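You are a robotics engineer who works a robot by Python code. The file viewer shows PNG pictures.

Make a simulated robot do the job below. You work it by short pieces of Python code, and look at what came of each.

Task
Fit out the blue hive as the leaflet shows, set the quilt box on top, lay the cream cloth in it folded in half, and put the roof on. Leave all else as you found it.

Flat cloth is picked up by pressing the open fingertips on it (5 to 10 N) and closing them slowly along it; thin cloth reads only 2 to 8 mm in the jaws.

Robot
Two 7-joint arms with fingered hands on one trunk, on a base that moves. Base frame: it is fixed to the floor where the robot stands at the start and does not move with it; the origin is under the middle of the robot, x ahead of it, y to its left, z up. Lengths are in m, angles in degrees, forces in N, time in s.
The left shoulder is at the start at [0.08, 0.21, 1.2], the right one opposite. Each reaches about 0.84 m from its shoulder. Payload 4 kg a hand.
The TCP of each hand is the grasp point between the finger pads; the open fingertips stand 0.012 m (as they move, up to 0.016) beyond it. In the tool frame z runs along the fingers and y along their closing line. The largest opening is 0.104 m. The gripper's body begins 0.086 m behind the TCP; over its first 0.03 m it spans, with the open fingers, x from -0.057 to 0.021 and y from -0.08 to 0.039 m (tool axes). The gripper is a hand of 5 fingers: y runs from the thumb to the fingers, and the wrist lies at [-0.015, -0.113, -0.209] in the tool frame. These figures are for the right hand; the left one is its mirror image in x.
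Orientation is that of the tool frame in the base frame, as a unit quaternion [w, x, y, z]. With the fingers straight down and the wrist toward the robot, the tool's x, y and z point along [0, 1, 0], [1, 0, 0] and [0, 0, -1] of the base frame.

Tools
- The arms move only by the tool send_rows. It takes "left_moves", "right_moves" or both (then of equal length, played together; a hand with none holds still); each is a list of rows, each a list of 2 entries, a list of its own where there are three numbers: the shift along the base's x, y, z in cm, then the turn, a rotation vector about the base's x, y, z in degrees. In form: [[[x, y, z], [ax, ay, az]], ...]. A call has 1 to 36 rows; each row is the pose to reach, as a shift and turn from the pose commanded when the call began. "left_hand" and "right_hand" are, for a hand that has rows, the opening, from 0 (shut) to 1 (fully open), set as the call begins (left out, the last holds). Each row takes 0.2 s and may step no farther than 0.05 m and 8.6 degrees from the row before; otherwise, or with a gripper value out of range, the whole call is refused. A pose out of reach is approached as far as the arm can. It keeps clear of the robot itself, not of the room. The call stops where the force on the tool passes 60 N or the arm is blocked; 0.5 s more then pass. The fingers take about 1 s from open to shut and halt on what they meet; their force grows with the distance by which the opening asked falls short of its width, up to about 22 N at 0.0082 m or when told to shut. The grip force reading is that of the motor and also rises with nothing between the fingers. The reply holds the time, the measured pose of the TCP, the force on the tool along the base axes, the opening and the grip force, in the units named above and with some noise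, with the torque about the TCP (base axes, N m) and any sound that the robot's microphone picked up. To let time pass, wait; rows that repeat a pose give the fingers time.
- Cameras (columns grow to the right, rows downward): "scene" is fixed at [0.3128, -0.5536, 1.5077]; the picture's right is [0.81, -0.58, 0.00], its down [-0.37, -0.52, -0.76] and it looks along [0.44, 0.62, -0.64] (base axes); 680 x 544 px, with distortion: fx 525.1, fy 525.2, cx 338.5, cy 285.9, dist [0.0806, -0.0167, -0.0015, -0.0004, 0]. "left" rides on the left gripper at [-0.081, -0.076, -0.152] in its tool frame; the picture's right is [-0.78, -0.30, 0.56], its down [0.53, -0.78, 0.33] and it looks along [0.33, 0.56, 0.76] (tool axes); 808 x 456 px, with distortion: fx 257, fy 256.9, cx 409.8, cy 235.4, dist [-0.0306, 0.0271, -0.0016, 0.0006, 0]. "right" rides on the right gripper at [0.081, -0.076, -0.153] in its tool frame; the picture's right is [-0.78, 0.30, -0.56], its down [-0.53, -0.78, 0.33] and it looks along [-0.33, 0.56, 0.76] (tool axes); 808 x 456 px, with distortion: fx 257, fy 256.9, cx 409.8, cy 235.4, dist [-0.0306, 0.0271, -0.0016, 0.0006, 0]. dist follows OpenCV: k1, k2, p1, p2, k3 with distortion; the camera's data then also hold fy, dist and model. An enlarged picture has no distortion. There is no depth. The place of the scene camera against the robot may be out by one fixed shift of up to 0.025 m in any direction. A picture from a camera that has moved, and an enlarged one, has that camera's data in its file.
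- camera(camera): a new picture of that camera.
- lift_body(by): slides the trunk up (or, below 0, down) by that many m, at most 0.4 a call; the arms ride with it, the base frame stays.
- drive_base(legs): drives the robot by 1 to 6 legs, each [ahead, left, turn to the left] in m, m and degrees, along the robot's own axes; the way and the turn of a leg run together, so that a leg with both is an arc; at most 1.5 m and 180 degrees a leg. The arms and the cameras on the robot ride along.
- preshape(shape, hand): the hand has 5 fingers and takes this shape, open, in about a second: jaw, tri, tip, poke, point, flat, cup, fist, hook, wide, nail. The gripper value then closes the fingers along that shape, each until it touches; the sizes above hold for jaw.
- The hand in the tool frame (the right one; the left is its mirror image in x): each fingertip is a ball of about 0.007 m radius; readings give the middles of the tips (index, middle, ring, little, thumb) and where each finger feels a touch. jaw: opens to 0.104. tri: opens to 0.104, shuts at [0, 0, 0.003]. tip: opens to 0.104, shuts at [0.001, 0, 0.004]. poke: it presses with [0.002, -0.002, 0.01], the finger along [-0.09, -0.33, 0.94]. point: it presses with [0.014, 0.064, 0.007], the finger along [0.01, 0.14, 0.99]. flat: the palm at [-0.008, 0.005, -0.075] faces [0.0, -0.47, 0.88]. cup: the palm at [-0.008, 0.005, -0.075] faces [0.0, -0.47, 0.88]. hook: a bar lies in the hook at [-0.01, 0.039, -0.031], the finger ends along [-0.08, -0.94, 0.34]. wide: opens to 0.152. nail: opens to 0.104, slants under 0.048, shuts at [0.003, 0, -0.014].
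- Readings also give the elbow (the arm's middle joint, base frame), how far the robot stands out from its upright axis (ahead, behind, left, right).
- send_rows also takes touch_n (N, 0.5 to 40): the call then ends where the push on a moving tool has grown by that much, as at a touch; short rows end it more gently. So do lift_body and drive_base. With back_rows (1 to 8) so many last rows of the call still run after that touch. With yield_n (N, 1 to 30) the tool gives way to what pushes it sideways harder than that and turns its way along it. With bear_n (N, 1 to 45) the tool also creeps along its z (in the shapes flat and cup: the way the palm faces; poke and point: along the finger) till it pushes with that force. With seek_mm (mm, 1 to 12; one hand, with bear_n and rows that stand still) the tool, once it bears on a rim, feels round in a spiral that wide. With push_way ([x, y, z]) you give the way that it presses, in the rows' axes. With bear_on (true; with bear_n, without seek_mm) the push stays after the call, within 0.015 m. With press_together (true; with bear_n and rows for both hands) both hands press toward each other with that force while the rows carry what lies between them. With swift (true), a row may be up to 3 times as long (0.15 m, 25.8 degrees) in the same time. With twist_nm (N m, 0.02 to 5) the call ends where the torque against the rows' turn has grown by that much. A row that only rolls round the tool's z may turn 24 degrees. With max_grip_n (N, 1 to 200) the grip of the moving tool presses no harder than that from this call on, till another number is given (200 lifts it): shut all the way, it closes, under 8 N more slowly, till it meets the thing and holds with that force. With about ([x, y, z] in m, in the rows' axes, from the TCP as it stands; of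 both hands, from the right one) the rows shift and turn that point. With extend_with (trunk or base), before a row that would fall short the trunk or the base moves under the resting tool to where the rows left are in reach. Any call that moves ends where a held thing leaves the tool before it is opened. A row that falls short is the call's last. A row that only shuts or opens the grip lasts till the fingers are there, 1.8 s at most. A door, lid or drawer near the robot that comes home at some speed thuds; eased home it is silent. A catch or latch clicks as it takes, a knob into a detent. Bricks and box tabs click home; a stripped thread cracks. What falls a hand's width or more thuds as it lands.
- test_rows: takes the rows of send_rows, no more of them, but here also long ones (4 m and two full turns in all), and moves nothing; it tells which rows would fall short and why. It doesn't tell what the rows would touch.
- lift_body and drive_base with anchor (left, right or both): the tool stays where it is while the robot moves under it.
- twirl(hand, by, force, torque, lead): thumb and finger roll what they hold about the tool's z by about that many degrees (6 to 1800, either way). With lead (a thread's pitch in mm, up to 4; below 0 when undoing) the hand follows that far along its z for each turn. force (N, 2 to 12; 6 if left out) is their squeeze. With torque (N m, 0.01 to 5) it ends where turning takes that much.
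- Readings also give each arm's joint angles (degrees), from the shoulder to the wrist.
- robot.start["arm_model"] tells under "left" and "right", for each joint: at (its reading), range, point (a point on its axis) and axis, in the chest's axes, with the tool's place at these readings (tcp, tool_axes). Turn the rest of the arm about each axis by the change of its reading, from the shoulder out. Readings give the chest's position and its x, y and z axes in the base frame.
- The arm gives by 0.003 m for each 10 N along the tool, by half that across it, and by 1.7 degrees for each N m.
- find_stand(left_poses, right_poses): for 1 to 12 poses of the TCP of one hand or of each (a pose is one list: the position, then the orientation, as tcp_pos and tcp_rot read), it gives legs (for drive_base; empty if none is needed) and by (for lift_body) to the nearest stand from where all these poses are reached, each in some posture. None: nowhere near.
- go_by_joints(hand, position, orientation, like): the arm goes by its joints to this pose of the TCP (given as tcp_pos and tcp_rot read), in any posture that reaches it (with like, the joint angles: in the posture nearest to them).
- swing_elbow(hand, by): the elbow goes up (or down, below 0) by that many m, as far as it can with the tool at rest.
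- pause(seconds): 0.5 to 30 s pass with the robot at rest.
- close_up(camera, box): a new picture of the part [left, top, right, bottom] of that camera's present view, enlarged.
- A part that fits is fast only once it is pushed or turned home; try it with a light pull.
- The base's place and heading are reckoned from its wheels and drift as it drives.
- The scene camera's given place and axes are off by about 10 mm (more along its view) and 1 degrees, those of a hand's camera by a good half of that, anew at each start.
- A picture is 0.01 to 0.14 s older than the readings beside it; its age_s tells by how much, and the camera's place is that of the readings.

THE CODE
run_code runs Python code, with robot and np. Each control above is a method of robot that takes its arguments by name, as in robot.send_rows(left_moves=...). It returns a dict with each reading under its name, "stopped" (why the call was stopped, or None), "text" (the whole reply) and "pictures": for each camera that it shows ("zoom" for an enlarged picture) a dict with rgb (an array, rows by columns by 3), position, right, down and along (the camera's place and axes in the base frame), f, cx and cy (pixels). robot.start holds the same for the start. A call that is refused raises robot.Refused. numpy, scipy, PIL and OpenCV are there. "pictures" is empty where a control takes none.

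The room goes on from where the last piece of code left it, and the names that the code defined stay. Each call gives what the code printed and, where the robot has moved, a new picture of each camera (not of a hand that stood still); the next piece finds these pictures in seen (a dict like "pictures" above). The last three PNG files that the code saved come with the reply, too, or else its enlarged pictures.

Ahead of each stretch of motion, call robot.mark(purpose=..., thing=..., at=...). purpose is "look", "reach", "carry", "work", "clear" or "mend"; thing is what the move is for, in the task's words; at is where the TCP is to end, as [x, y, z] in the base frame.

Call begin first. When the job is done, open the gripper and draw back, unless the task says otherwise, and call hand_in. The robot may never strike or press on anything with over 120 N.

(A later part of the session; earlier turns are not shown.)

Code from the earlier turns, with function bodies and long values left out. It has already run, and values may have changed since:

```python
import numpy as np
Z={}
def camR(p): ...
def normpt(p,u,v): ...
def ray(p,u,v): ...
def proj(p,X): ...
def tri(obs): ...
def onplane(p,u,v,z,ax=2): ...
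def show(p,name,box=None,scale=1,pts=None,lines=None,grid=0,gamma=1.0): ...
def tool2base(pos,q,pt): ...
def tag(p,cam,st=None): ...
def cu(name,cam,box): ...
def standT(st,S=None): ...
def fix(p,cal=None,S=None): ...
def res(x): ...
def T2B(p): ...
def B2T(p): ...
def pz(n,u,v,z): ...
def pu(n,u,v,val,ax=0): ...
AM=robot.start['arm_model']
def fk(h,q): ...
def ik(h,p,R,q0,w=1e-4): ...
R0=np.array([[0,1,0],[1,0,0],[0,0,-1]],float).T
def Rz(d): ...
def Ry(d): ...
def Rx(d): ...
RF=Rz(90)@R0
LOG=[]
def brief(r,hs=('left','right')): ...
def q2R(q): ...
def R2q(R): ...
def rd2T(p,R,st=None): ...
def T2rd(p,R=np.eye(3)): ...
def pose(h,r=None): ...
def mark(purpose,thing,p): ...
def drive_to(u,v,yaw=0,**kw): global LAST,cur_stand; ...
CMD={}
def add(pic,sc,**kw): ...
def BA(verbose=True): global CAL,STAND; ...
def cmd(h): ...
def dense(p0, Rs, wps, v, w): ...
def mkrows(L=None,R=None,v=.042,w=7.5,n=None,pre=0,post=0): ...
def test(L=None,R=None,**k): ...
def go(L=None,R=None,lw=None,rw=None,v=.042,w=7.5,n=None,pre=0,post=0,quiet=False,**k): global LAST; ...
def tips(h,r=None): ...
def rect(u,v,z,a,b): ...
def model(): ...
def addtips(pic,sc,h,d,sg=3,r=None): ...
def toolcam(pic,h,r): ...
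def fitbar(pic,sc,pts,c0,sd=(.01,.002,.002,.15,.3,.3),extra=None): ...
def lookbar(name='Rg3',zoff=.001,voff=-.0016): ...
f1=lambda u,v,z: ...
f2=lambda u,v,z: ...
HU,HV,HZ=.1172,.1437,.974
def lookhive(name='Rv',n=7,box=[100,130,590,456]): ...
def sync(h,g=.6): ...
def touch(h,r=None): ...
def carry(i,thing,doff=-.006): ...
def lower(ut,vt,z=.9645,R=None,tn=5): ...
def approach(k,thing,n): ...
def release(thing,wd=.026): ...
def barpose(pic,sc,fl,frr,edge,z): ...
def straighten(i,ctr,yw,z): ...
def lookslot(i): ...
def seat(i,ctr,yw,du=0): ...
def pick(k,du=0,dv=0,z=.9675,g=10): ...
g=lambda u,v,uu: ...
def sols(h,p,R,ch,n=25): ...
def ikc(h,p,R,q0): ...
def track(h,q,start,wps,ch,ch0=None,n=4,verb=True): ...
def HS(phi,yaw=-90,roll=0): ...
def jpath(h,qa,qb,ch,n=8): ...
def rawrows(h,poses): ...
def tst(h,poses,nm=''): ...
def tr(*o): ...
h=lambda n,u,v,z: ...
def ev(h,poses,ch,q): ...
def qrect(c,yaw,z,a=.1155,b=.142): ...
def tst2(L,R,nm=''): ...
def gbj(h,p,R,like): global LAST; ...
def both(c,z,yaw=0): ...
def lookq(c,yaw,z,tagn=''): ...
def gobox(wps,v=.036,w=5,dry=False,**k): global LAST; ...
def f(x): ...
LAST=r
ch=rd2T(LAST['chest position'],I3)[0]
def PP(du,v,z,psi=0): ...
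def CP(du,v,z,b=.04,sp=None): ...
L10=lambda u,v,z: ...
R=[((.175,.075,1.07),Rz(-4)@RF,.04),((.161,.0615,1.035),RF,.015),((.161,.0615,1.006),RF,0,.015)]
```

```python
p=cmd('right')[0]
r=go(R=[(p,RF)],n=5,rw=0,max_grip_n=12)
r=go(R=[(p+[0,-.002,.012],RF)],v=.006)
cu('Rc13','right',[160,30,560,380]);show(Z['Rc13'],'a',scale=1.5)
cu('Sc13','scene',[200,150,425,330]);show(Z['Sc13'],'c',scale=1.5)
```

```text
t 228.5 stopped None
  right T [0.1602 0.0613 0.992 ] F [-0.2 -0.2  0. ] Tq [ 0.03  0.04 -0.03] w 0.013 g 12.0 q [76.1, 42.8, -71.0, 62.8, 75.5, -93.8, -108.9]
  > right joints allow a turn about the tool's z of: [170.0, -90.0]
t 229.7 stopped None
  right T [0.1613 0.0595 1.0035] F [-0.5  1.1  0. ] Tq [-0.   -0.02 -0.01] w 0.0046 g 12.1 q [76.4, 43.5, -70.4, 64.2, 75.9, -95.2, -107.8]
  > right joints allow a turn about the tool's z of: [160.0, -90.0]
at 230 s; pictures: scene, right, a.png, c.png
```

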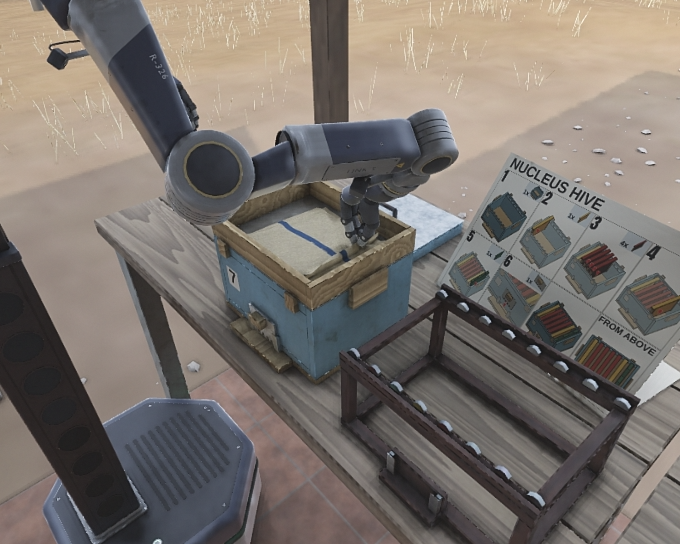

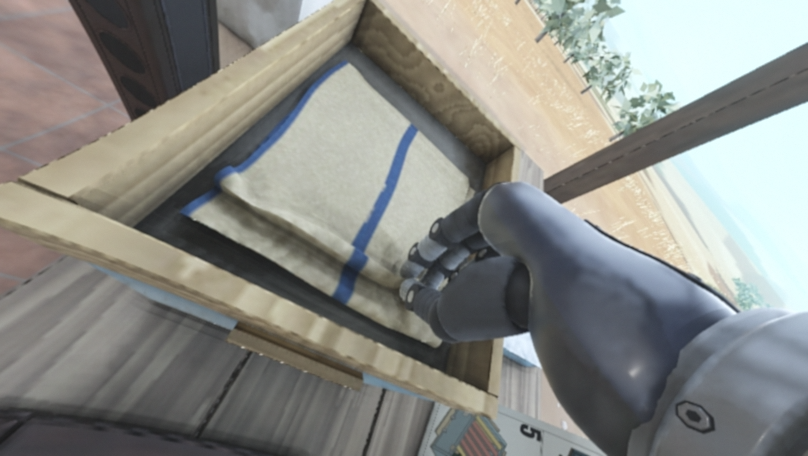

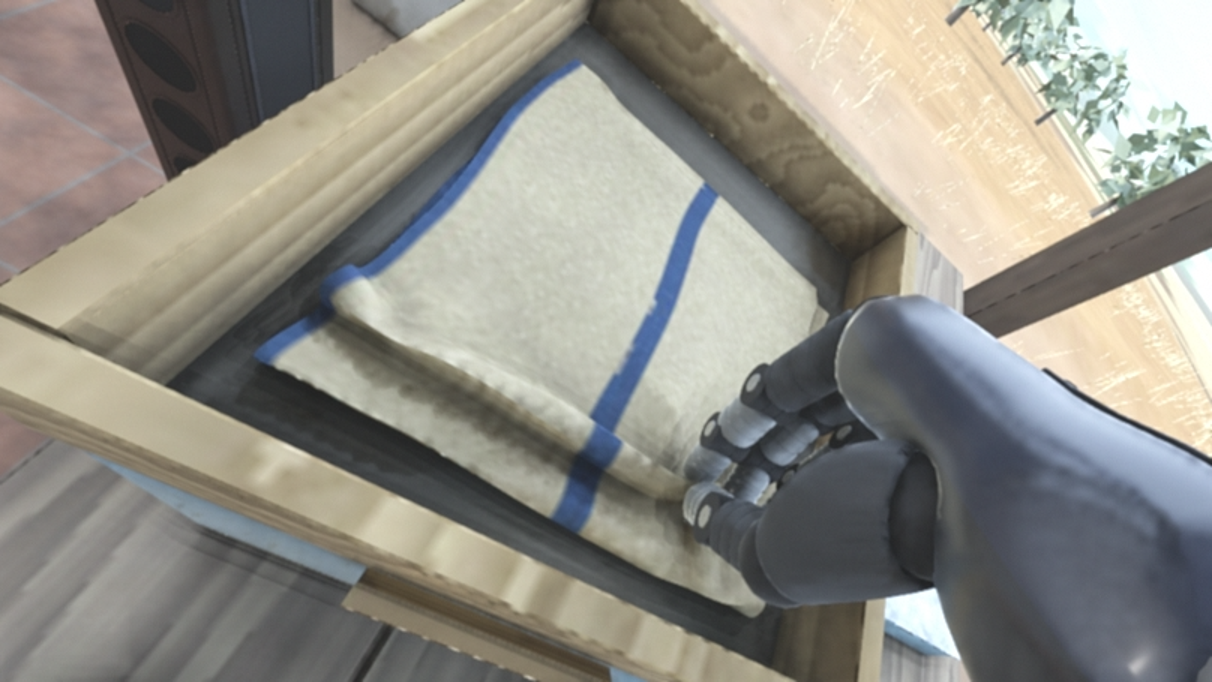

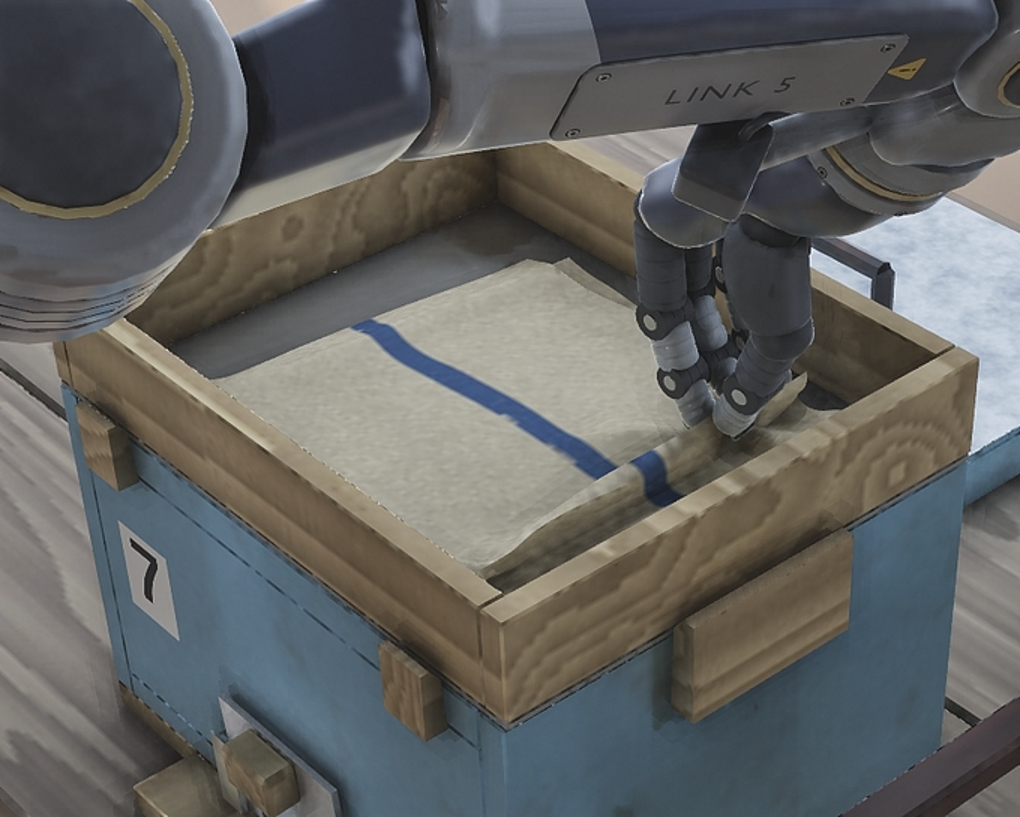

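```python
print(h('Sc13',528,260,.980),h('Sc13',567,259,.980),'near',h('Rc13',580,61,.982),'stripe',h('Sc13',365,321,.981))
p=cmd('right')[0]
r=go(R=[(p+[.002,-.011,-.002],RF)],v=.005)
cu('Rc14','right',[160,30,560,380]);show(Z['Rc14'],'a',scale=1.5)
cu('Sc14','scene',[200,150,425,330]);show(Z['Sc14'],'c',scale=1.5)
```

```text
[0.1983 0.2252 0.98  ] [0.2113 0.2143 0.98  ] near [0.0232 0.2409 0.982 ] stripe [0.1159 0.2328 0.981 ]
t 230.8 stopped None
  right T [0.1637 0.0485 1.0034] F [-0.1 -0.1 -0.3] Tq [ 0.01 -0.01  0.02] w 0.0033 g 12.0 q [75.5, 44.6, -69.6, 61.4, 76.4, -95.3, -109.7]
  > right joints allow a turn about the tool's z of: [160.0, -90.0]
at 231 s; pictures: scene, right, a.png, c.png
```

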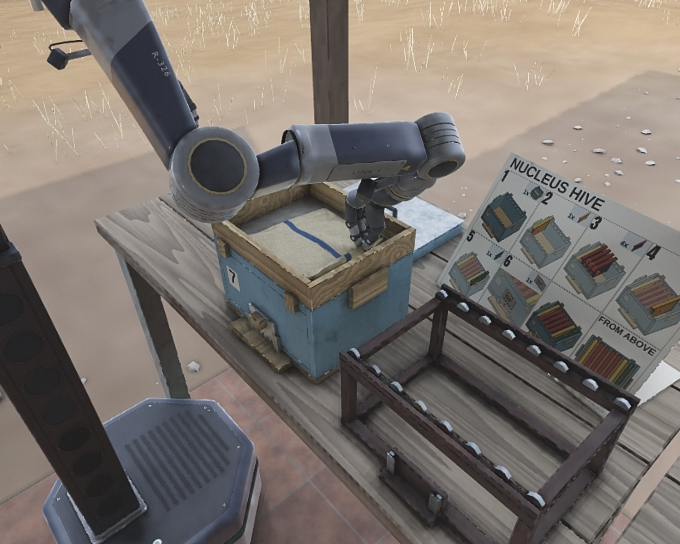

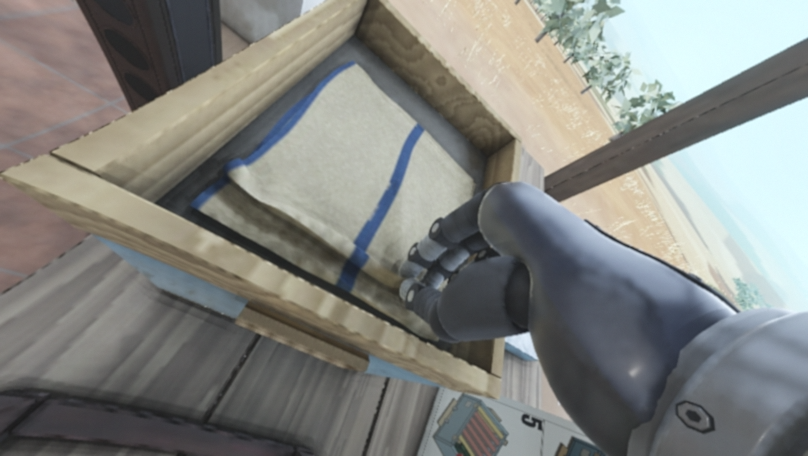

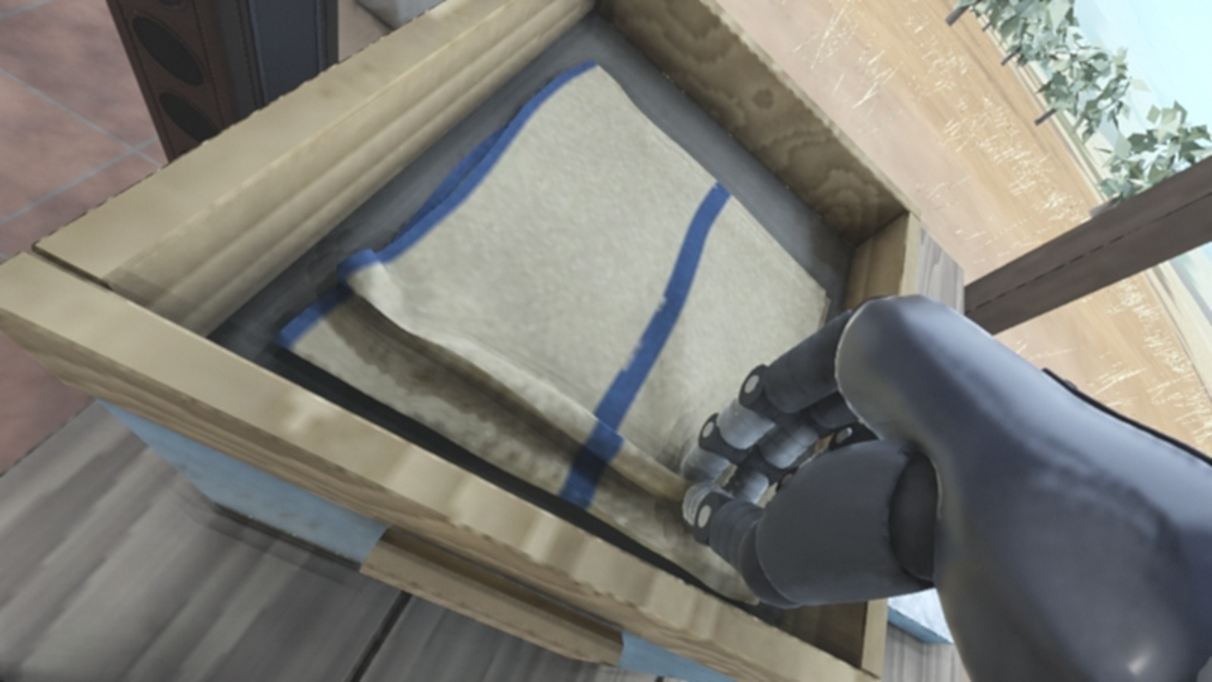

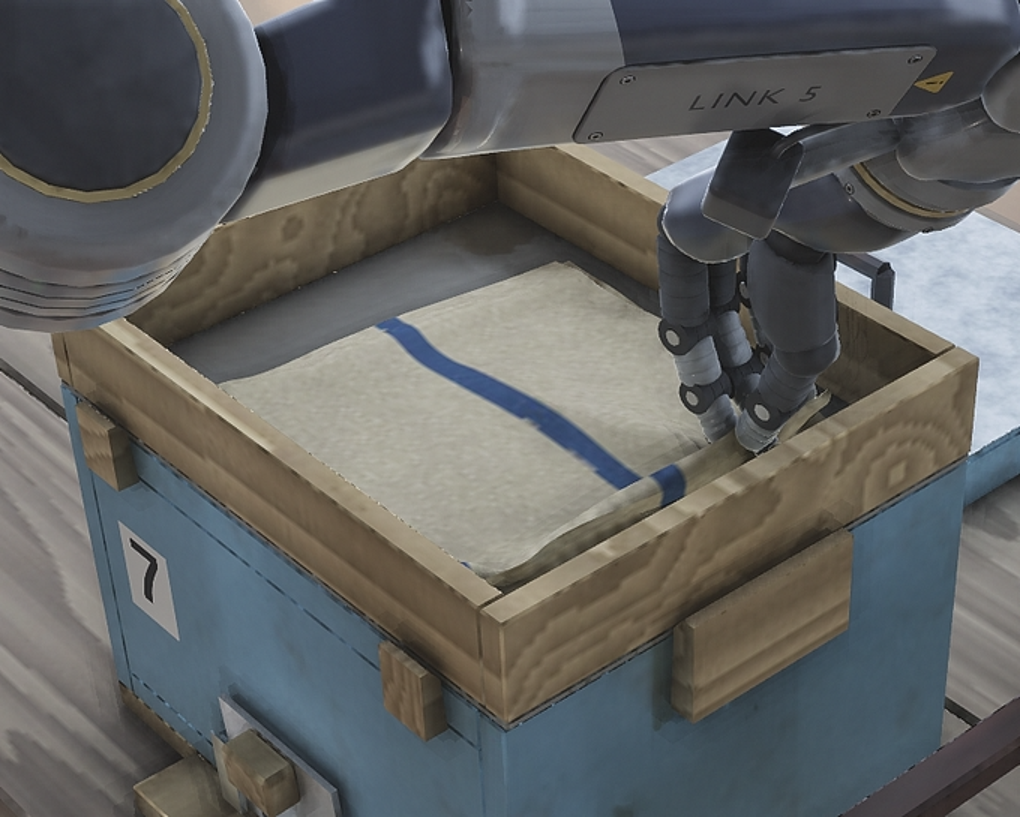

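```python
import inspect
print(cmd('right'), pose('right'))
print(tips('right'))
cu('s','scene',[200,150,425,330])
show(fix(Z['s']),'a',scale=1.5)
```

```text
(array([0.163 , 0.0485, 1.002 ]), array([[-1.,  0.,  0.],
       [ 0.,  1.,  0.],
       [ 0.,  0., -1.]])) (array([0.1637, 0.0485, 1.0034]), array([[-1.    ,  0.0002, -0.0001],
       [ 0.0002,  1.    , -0.002 ],
       [ 0.0001, -0.002 , -1.    ]]))
[[0.1569 0.0571 0.9993]
 [0.174  0.0548 1.    ]
 [0.1922 0.0515 1.0026]
 [0.2066 0.0541 1.0156]
 [0.1626 0.0441 1.0023]]
at 231 s; pictures: a.png
```

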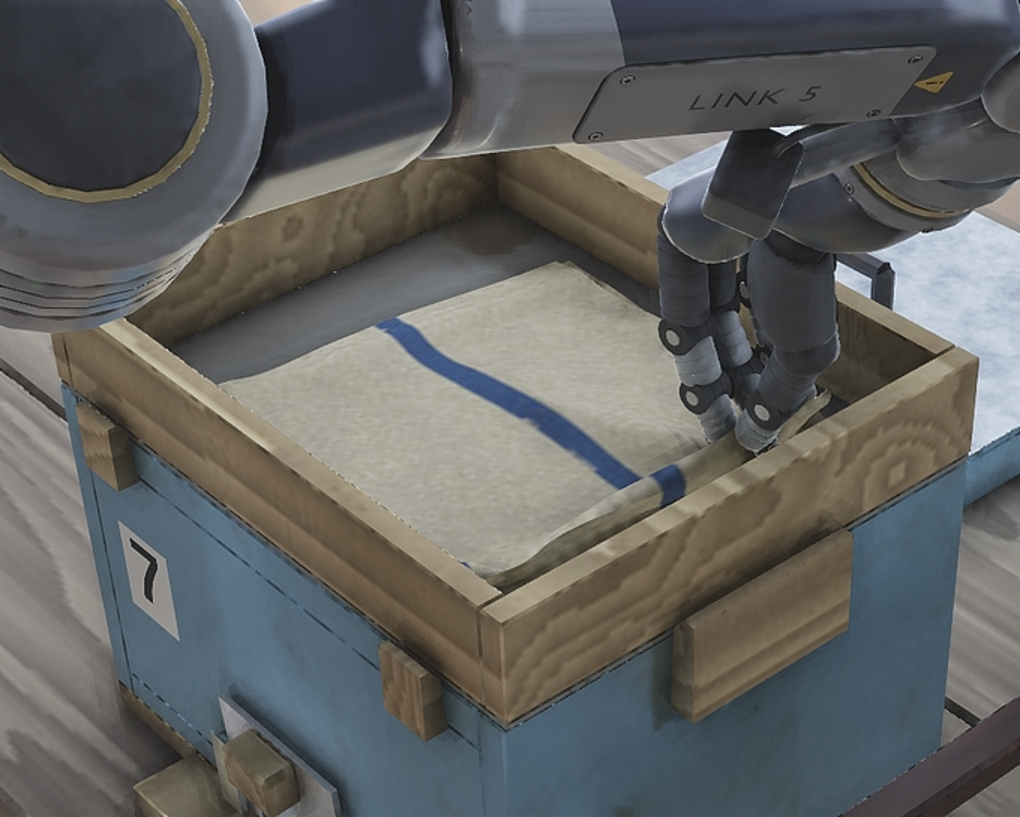

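```python
mark('clear','cream cloth',[0.163,0.052,1.085])
r=go(R=[([0.163,0.0485,0.998],RF)],rw=0.021,n=2,post=1)
r=go(R=[([0.163,0.051,1.03],RF,0.01,0.012),([0.163,0.056,1.085],RF)],v=0.03)
cu('s','scene',[200,150,425,330])
show(fix(Z['s']),'a',scale=1.5)
```

```text
t 231.9 stopped None
  right T [0.1637 0.0502 0.9982] F [0.1 2.1 0.4] Tq [-0.03 -0.03 -0.01] w 0.0201 g 0.1 q [75.1, 44.4, -69.6, 60.7, 76.2, -94.7, -110.2]
  > right_touch: [-, -, -, -, [0.0007, -0.0377, -0.025]]
  > right joints allow a turn about the tool's z of: [160.0, -90.0]
t 233.6 stopped None
  right T [0.1635 0.0557 1.0862] F [ 0.4 -0.   0.8] Tq [ 0.02 -0.    0.  ] w 0.0215 g 0.0 q [77.7, 49.7, -67.8, 73.8, 81.9, -102.7, -98.1]
  > right joints allow a turn about the tool's z of: [140.0, -100.0]
at 234 s; pictures: scene, right, a.png
```

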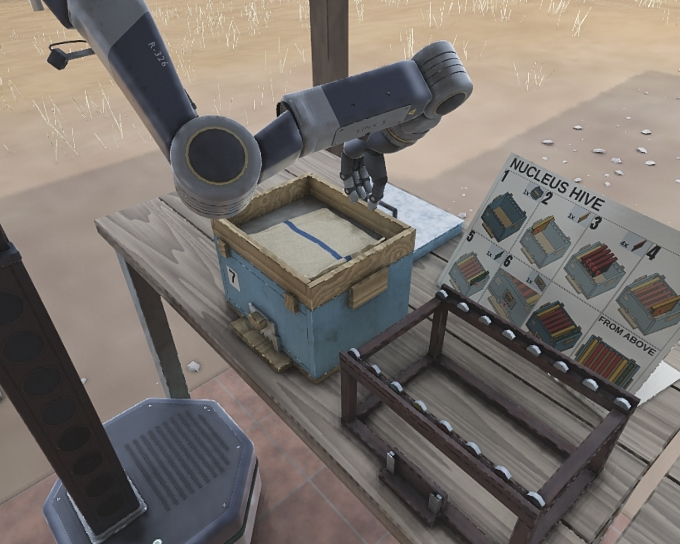

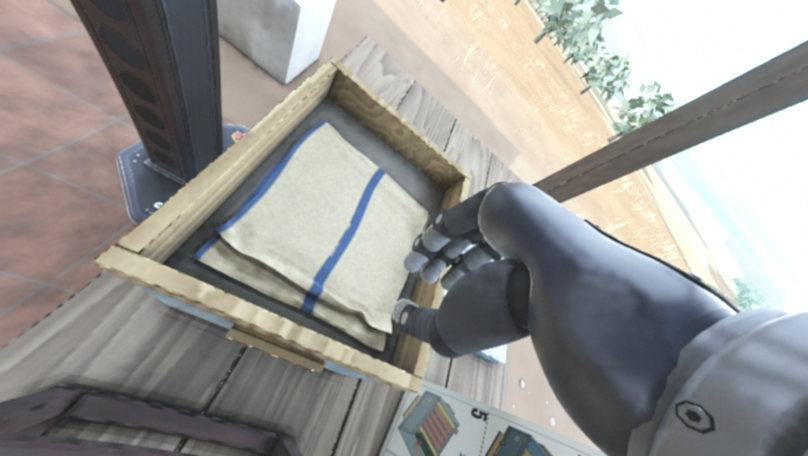

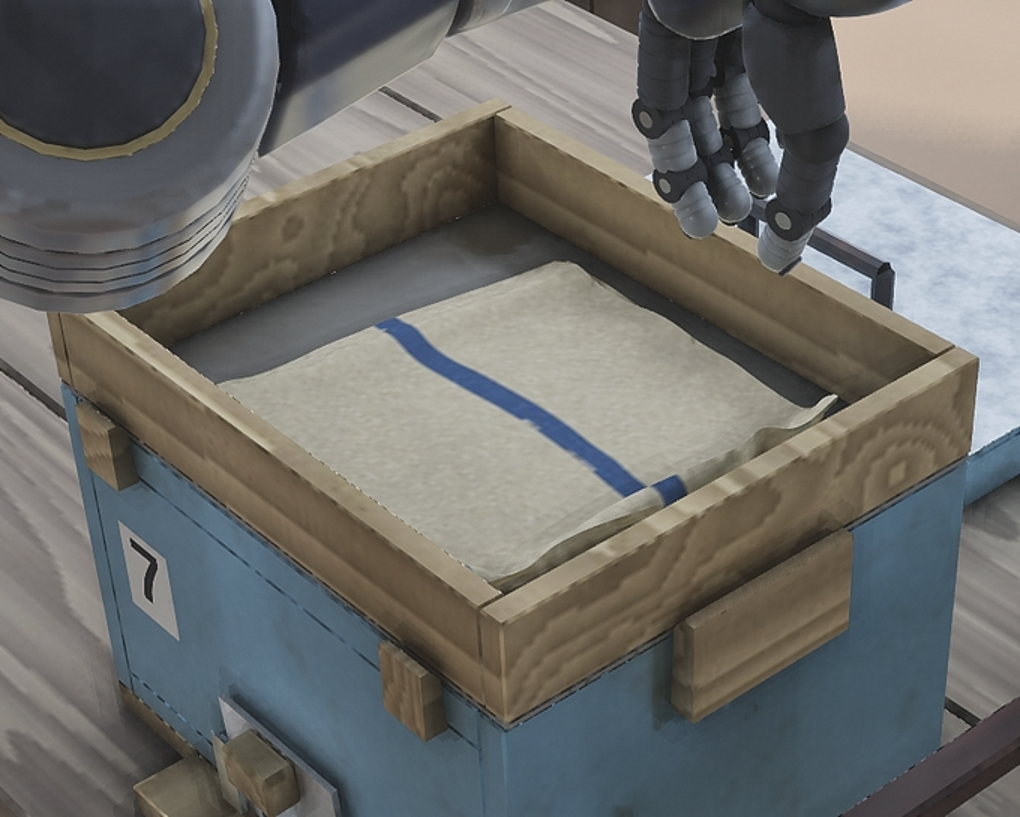

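```python
cu('r','right',[160,90,480,380])
show(fix(Z['r']),'a',scale=1.5)
cu('l','left',[0,0,808,456])
show(fix(Z['l']),'b',scale=1.5)
cu('s2','scene',[280,220,410,300])
show(fix(Z['s2']),'c',scale=1.5)
```

```text
at 234 s; pictures: a.png, b.png, c.png
```

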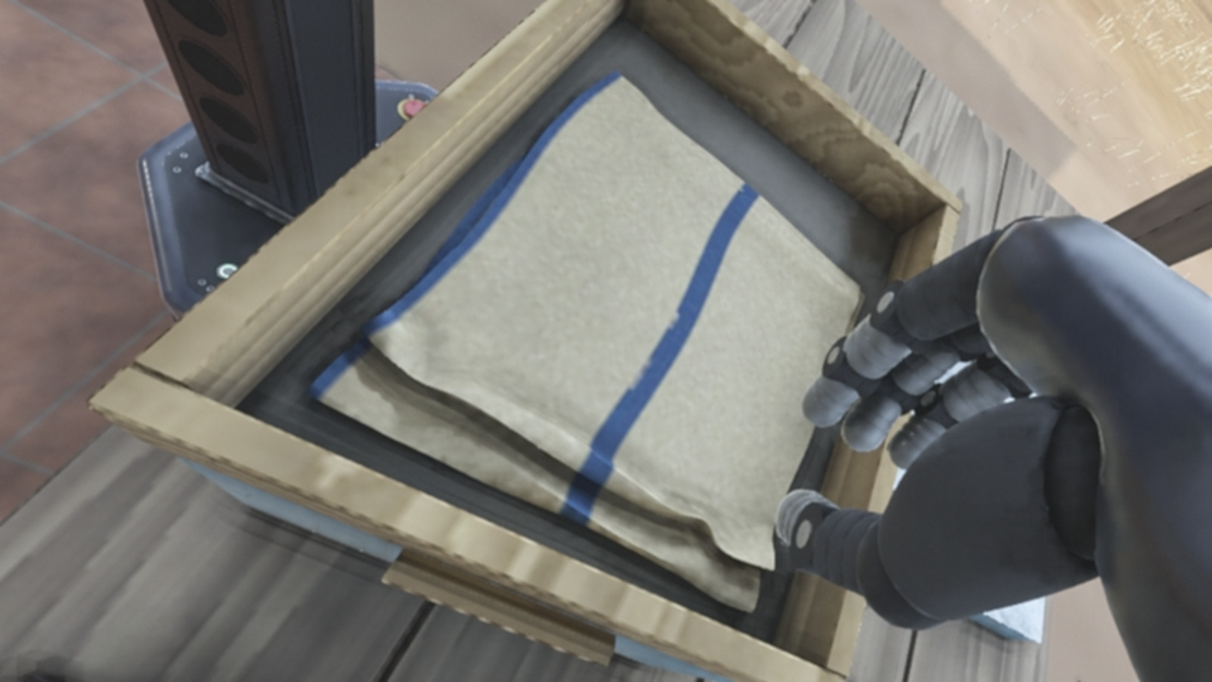

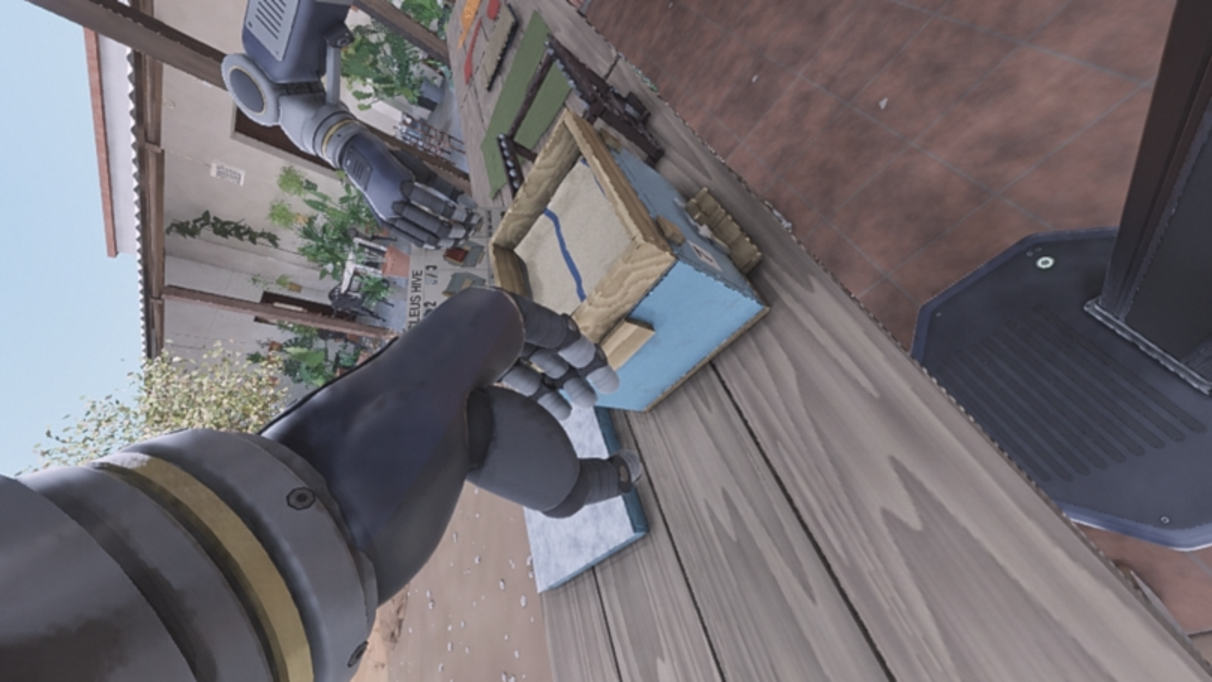

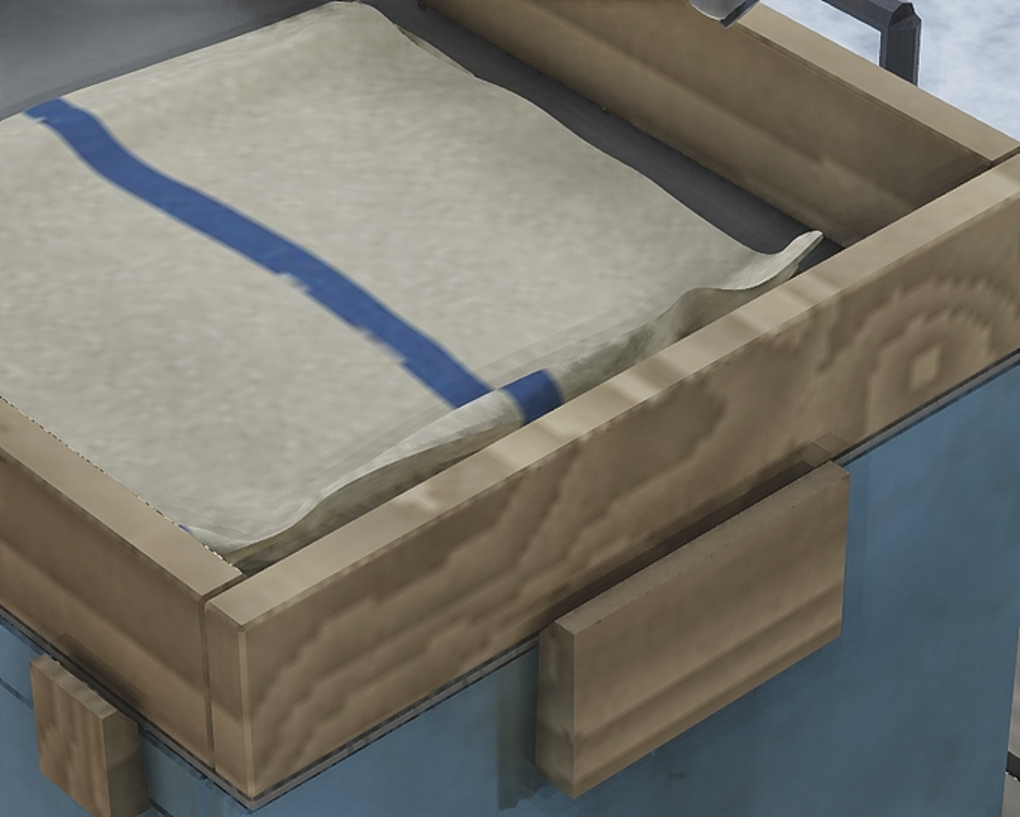

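```python
print('ridge stripe',tr(('s2',1.5,530,381),('r',1.5,597,470)))
print('ridge far',tr(('s2',1.5,820,233),('r',1.5,773,568)))
print('stripe end',tr(('s',1.5,383,322),('r',1.5,750,188)))
print('far corner',tr(('s',1.5,565,262),('r',1.5,864,292)))
for nm,p in dict(fold_near=(312,393),fold_mid=(572,518),fold_far=(752,610),corner_near=(617,72),stripe=(750,188),corner_far=(864,292)).items():
    print(nm,h('r',*p,0.983))
print('ridge near',h('r',366,332,0.995),h('r',366,332,0.99))
```

```text
ridge stripe (array([0.1193, 0.0479, 0.9962]), array([0.0006, 0.0006]))
ridge far (array([0.2044, 0.0452, 0.9961]), array([0.0009, 0.0009]))
stripe end (array([0.1186, 0.225 , 0.9841]), array([0.0013, 0.0013]))
far corner (array([0.2104, 0.2176, 0.9786]), array([0.0021, 0.0021]))
fold_near [0.0268 0.0318 0.983 ]
fold_mid [0.1215 0.0316 0.983 ]
fold_far [0.2074 0.0295 0.983 ]
corner_near [0.0295 0.2364 0.983 ]
stripe [0.1185 0.2276 0.983 ]
corner_far [0.2076 0.2159 0.983 ]
ridge near [0.0289 0.0543 0.995 ] [0.0278 0.0558 0.99  ]
at 234 s; pictures: none, as the robot has not moved
```

```python
cu('s3','scene',[350,165,480,270])
cu('l2','left',[320,240,470,410])
RC=np.array([0.437,0.282])
L=[qrect(RC,0,0.836,0.1275,0.156),qrect(RC,0,0.8012,0.1275,0.156),[[0.437,0.232,0.836],[0.437,0.232,0.872],[0.437,0.333,0.872],[0.437,0.333,0.836]]]
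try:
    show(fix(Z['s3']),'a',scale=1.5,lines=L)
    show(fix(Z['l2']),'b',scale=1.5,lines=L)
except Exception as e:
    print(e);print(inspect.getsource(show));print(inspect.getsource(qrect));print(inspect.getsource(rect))
print(AM['right']['range'])
q0=np.array(LAST['right_joint angles'])
print(fk('right',q0)[2]+ch)
for cz in (1.453,1.38,1.32):
    c=np.array([ch[0],ch[1],cz])
    print(cz)
    track('right',q0,cmd('right'),[([0.30,0.17,1.09],Rz(45)@R0),([0.437,0.282,0.98],R0),([0.437,0.282,0.865],R0),([0.437,0.282,1.11],R0),([HU,HV,1.11],R0),([HU,HV,1.055],R0)],c,ch0=ch)
```

```text
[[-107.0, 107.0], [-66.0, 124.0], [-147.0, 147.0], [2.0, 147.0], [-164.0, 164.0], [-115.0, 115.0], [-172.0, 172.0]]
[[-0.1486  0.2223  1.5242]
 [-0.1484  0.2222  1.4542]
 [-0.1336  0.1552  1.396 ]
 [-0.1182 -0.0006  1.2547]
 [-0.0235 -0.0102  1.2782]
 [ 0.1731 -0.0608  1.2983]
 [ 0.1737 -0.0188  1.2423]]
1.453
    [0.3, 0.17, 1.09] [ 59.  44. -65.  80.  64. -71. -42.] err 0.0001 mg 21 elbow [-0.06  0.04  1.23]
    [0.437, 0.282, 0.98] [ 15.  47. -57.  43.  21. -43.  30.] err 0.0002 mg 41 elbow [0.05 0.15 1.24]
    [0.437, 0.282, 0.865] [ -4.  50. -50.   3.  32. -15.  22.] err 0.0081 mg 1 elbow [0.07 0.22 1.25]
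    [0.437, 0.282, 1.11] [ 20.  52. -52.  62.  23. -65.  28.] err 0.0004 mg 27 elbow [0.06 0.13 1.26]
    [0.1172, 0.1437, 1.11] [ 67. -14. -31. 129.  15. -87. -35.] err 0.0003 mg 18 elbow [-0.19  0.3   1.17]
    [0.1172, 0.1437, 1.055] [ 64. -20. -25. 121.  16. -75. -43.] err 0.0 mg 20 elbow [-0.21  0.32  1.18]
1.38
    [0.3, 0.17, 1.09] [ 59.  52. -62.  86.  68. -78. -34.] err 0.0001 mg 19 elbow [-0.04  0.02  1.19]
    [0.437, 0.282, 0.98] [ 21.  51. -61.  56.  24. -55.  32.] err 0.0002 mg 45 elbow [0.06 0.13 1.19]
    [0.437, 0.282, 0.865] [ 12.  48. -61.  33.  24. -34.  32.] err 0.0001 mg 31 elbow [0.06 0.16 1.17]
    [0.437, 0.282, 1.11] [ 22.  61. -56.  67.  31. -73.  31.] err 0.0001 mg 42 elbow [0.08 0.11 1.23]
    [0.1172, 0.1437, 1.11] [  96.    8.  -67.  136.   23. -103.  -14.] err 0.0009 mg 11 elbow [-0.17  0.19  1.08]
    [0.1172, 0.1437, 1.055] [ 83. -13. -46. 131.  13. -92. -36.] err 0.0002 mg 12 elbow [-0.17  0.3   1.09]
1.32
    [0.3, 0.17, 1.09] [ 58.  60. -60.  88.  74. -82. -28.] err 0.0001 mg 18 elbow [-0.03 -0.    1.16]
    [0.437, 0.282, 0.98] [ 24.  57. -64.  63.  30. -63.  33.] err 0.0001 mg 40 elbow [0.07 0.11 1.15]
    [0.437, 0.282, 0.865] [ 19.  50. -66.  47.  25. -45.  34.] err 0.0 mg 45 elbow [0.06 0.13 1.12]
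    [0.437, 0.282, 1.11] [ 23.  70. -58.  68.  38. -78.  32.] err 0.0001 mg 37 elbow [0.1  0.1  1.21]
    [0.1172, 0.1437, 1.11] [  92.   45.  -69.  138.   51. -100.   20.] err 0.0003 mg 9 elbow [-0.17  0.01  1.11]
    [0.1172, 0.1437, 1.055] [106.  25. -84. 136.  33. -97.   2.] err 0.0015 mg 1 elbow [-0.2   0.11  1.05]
at 234 s; pictures: a.png, b.png
```

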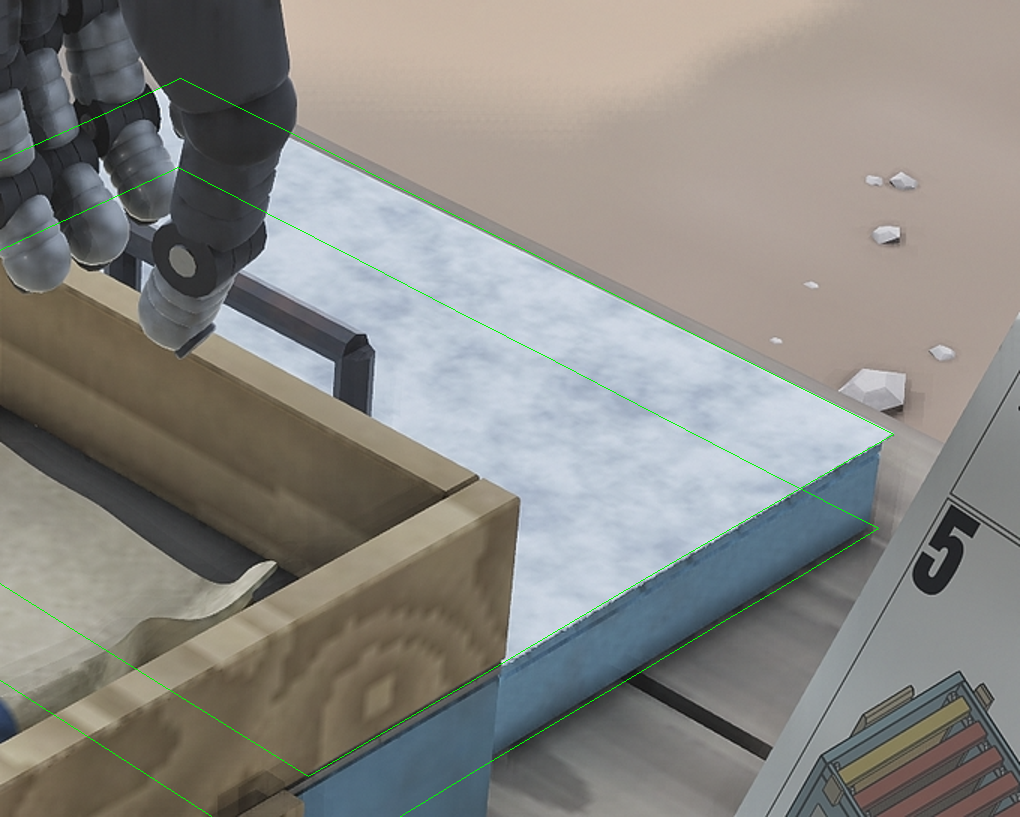

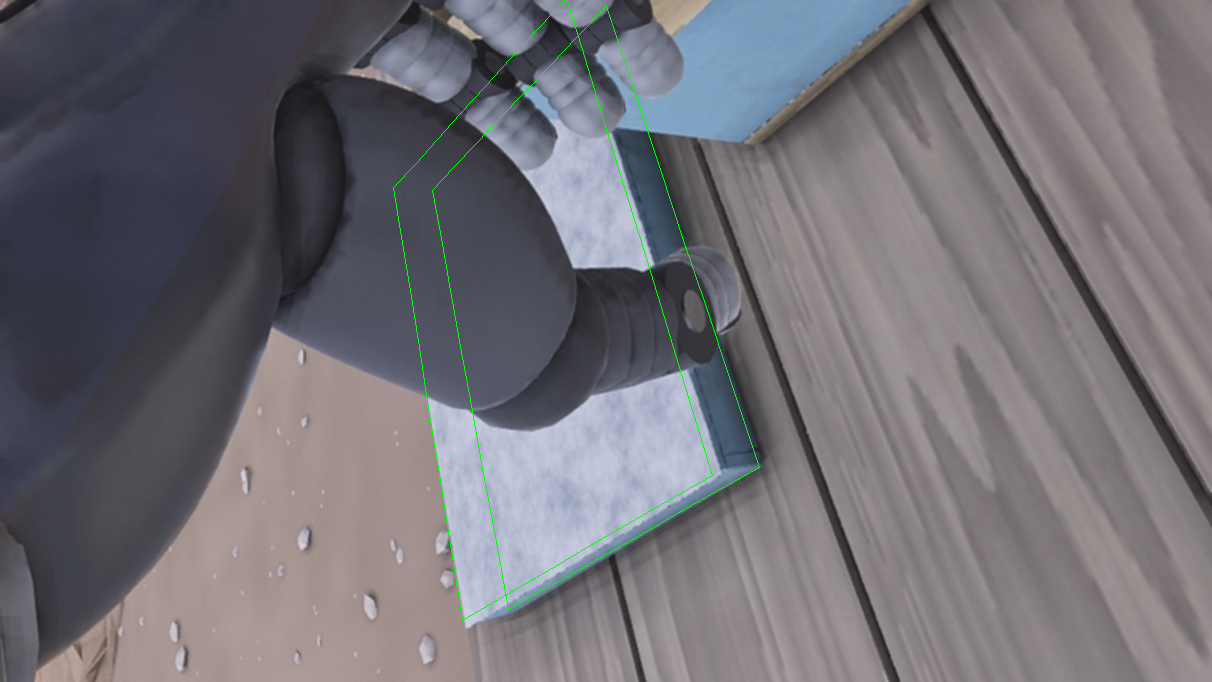

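```python
prev=None
for r in LOG:
    if 'right_shape' not in r: continue
    key=(r['right_shape'],round(r['right_gripper_width'],3),r['right_grasp_force']>4)
    if key!=prev and r['right_grasp_force']>4:
        print(r['time'],r['right_shape'],r['right_gripper_width'],r['right_grasp_force'],np.round(np.array(r['right_fingertips'])*1000).astype(int).tolist(),r['right_ft_force'])
    prev=key
# null space at the placing pose
for cz in (1.46,):
    c=np.array([ch[0],ch[1],cz])
    for q3 in (-40,-55,-70,-85,-100):
        q,e=ik('right',np.array([HU,HV,1.055])-c,R0,np.array([80,20,q3,125,40,-90,0.]),w=1e-5)
        print(q.round(0),round(e,4),(fk('right',q)[2][3]+c).round(2))
tst('right',[([0.30,0.17,1.09],Rz(45)@R0),([0.437,0.282,1.03],R0),([0.437,0.282,1.11],R0),([0.3,0.22,1.11],R0),([HU,HV,1.11],R0),([HU,HV,1.055],R0)])
```

```text
13.6 jaw 0.0197 21.5 [[6, 15, 3], [-11, 17, 3], [-28, 17, 0], [-42, 14, -12], [-1, -17, 3]] [0.4, -3.2, 4.4]
17.1 jaw 0.0195 21.7 [[7, 15, 4], [-10, 17, 3], [-27, 16, 1], [-43, 15, -12], [0, -17, 3]] [-0.2, -1.3, 4.9]
18.4 jaw 0.0167 22.5 [[6, 18, 4], [-10, 17, 3], [-27, 12, 0], [-44, 16, -12], [2, -13, 2]] [1.0, -0.6, -4.4]
31.0 tip 0.0143 22.0 [[1, 13, 4], [-9, -4, -52], [-25, -7, -61], [-36, -9, -66], [0, -17, 3]] [0.0, -0.3, -0.4]
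40.1 tip 0.0135 22.2 [[1, 13, 4], [-8, -2, -59], [-25, -4, -66], [-37, -6, -70], [0, -18, 3]] [-0.1, -1.2, -3.6]
49.4 tip 0.0151 21.9 [[1, 14, 5], [-8, -3, -53], [-26, -7, -61], [-36, -7, -66], [0, -17, 3]] [0.3, -2.0, 0.6]
54.8 tip 0.0138 22.2 [[1, 14, 5], [-8, -2, -58], [-24, -4, -66], [-37, -5, -71], [0, -16, 3]] [0.3, 0.6, -1.1]
56.9 tip 0.0134 22.5 [[1, 14, 5], [-8, -2, -58], [-24, -4, -66], [-37, -5, -71], [1, -18, 3]] [0.0, -0.8, 0.2]
65.6 tip 0.0152 21.6 [[0, 14, 4], [-9, -4, -52], [-25, -6, -60], [-36, -8, -66], [0, -16, 4]] [0.6, 0.2, 0.2]
71.4 tip 0.0144 22.3 [[2, 15, 4], [-9, -2, -59], [-26, -5, -67], [-37, -6, -71], [-2, -15, 3]] [-0.6, -0.2, -1.1]
73.8 tip 0.0157 10.5 [[1, 16, 4], [-9, -2, -59], [-26, -5, -67], [-37, -6, -71], [1, -15, 4]] [-0.7, -0.2, -1.0]
84.4 tip 0.016 10.0 [[0, 14, 4], [-8, -4, -53], [-25, -7, -62], [-35, -8, -67], [0, -18, 3]] [0.5, -0.6, 1.0]
90.2 tip 0.0152 9.7 [[0, 16, 4], [-8, -3, -58], [-25, -5, -66], [-37, -5, -72], [0, -18, 3]] [-0.4, -0.3, -0.7]
92.4 tip 0.0164 9.6 [[0, 14, 4], [-8, -3, -58], [-25, -5, -66], [-37, -5, -72], [0, -18, 3]] [-0.2, -1.2, -1.1]
100.8 tip 0.0141 9.9 [[1, 12, 4], [-8, -3, -51], [-25, -7, -60], [-36, -9, -66], [0, -20, 3]] [0.3, -0.1, -0.3]
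106.8 tip 0.0134 9.8 [[1, 12, 4], [-8, -4, -59], [-26, -4, -64], [-36, -6, -69], [0, -20, 3]] [0.2, -1.2, -1.7]
117.9 tip 0.0164 15.2 [[0, 14, 4], [-9, -4, -52], [-25, -7, -60], [-36, -8, -66], [0, -17, 4]] [-0.2, -1.3, 1.1]
124.0 tip 0.0153 14.7 [[2, 16, 4], [-8, -2, -59], [-26, -4, -66], [-37, -6, -70], [2, -16, 3]] [0.6, -0.3, -4.6]
126.2 tip 0.0159 14.9 [[2, 16, 4], [-8, -2, -59], [-26, -4, -66], [-37, -6, -70], [2, -16, 3]] [-1.5, 0.8, -2.3]
133.0 tip 0.0164 13.8 [[1, 14, 4], [-9, -4, -51], [-25, -7, -58], [-36, -8, -63], [0, -17, 3]] [0.1, -1.3, 0.4]
139.4 tip 0.0167 14.0 [[0, 15, 4], [-9, -2, -59], [-25, -4, -65], [-37, -5, -72], [1, -17, 3]] [0.4, 2.4, -0.5]
151.3 tip 0.0257 13.9 [[1, 19, 4], [-8, -4, -54], [-25, -8, -61], [-36, -8, -67], [0, -23, 3]] [0.3, -1.2, -0.2]
176.1 jaw 0.0057 19.9 [[6, 8, 4], [-11, 9, 3], [-27, 9, 0], [-42, 5, -13], [1, -13, 3]] [-0.2, 0.0, 0.4]
177.5 jaw 0.0053 20.2 [[6, 8, 4], [-11, 9, 3], [-27, 9, 0], [-42, 5, -13], [1, -13, 3]] [0.7, 0.6, -3.0]
201.8 jaw 0.0 20.2 [[5, 0, 3], [-11, -2, 3], [-28, -1, 0], [-43, 1, -12], [0, -13, 2]] [-0.8, -0.3, 4.3]
227.0 jaw 0.0298 6.6 [[6, 21, 3], [-10, 21, 3], [-29, 21, 0], [-42, 22, -12], [0, -22, 2]] [0.1, 0.1, 0.7]
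228.5 jaw 0.013 12.0 [[6, 10, 3], [-11, 11, 2], [-28, 9, 0], [-42, 11, -11], [1, -4, 0]] [-0.2, -0.2, 0.0]
229.7 jaw 0.0046 12.1 [[6, 10, 4], [-12, 6, 1], [-28, 4, 0], [-42, 6, -12], [1, -3, 1]] [-0.6, 1.0, 0.0]
230.8 jaw 0.0033 12.0 [[7, 9, 4], [-10, 6, 3], [-28, 3, 1], [-43, 6, -12], [1, -4, 1]] [-0.1, -0.1, -0.3]
[ 82. -24. -37. 120.  14. -76. -52.] 0.0 [-0.18  0.36  1.19]
[ 89. -27. -41. 120.  13. -77. -55.] 0.0 [-0.16  0.37  1.2 ]
[ 75. -22. -32. 120.  15. -75. -48.] 0.0 [-0.19  0.34  1.19]
[ 78. -23. -34. 120.  15. -75. -50.] 0.0 [-0.19  0.35  1.19]
[ 104.   65. -132.  120.   16.  -43.   50.] 0.0 [-0.23 -0.04  1.35]
 every row is in reach
at 234 s; pictures: scene
```

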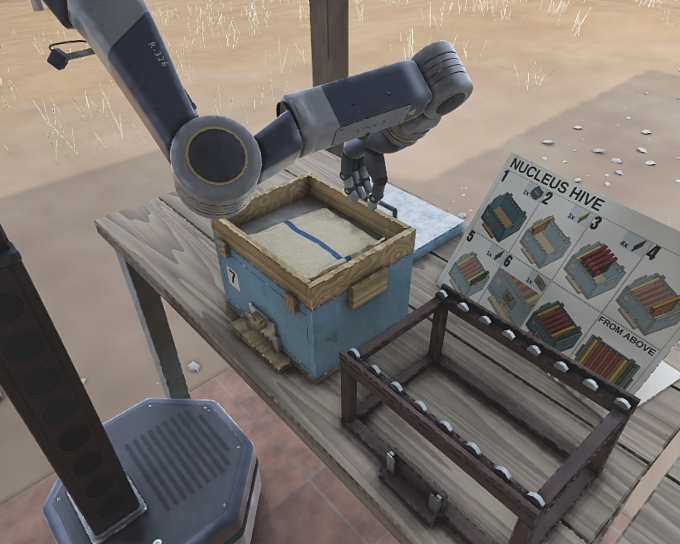

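```python
cu('s0','scene',[0,0,680,544])
mark('reach','roof',[0.437,0.282,0.95])
r=robot.preshape(shape='tri',hand='right');LAST=r;LOG.append(r)
print(r['right_fingertips'])
r=go(R=[([0.30,0.17,1.095],Rz(45)@R0,0.1),([0.432,0.282,1.035],R0)],rw=0.055,max_grip_n=200)
print('elbow',rd2T(r['right_elbow'],np.eye(3))[0], r['right_fingertips'])
r=robot.lift_body(by=-0.08);LAST=r;LOG.append(r);CMD.clear();brief(r)
print(r['chest position'],'elbow',rd2T(r['right_elbow'],np.eye(3))[0])
cu('r','right',[200,60,620,400])
cu('s3','scene',[350,165,480,270])
L=[qrect(RC,0,0.836,0.1275,0.156),np.array([[0.437,0.232,0.836],[0.437,0.232,0.872],[0.437,0.333,0.872],[0.437,0.333,0.836]])]
show(fix(Z['r']),'a',scale=1.5)
show(fix(Z['s3']),'b',scale=1.5)
cu('l','left',[250,200,550,430]);show(fix(Z['l']),'c',scale=1.5)
```

```text
[[0.0094, 0.0583, 0.0037], [-0.0079, 0.0575, 0.004], [-0.0249, -0.0088, -0.0495], [-0.0359, -0.0085, -0.0572], [0.0004, -0.0585, 0.0025]]
t 239.2 stopped None
  right T [0.4334 0.2827 1.0359] F [ 0.2 -1.1 -0.3] Tq [-0.02  0.01  0.  ] w 0.0547 g 0.0 q [21.3, 47.2, -57.2, 56.9, 20.7, -54.4, 30.0]
  > right joints allow a turn about the tool's z of: [70.0, -70.0]
elbow [0.0453 0.1321 1.24  ] [[0.0079, 0.0354, 0.0039], [-0.0079, 0.0354, 0.0034], [-0.0253, -0.0066, -0.0561], [-0.0351, -0.0079, -0.0623], [-0.0001, -0.0348, 0.0028]]
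t 240.8 stopped None
  left T [0.0303 0.4489 1.0206] F [-0.1  0.5 -0.5] Tq [-0.02  0.    0.02] w 0.0321 g 0.1 q [48.3, 63.9, -127.0, 130.0, 27.2, -46.4, 6.6]
  right T [0.4326 0.2818 0.9555] F [ 0.2 -0.1  0.4] Tq [-0.01 -0.01  0.  ] w 0.0547 g 0.1 q [21.7, 47.6, -58.0, 56.9, 21.2, -54.3, 30.4]
[0.3661, 0.3699, 1.3734] elbow [0.0459 0.1334 1.1645]
at 241 s; pictures: scene, right, left, a.png, b.png, c.png
```

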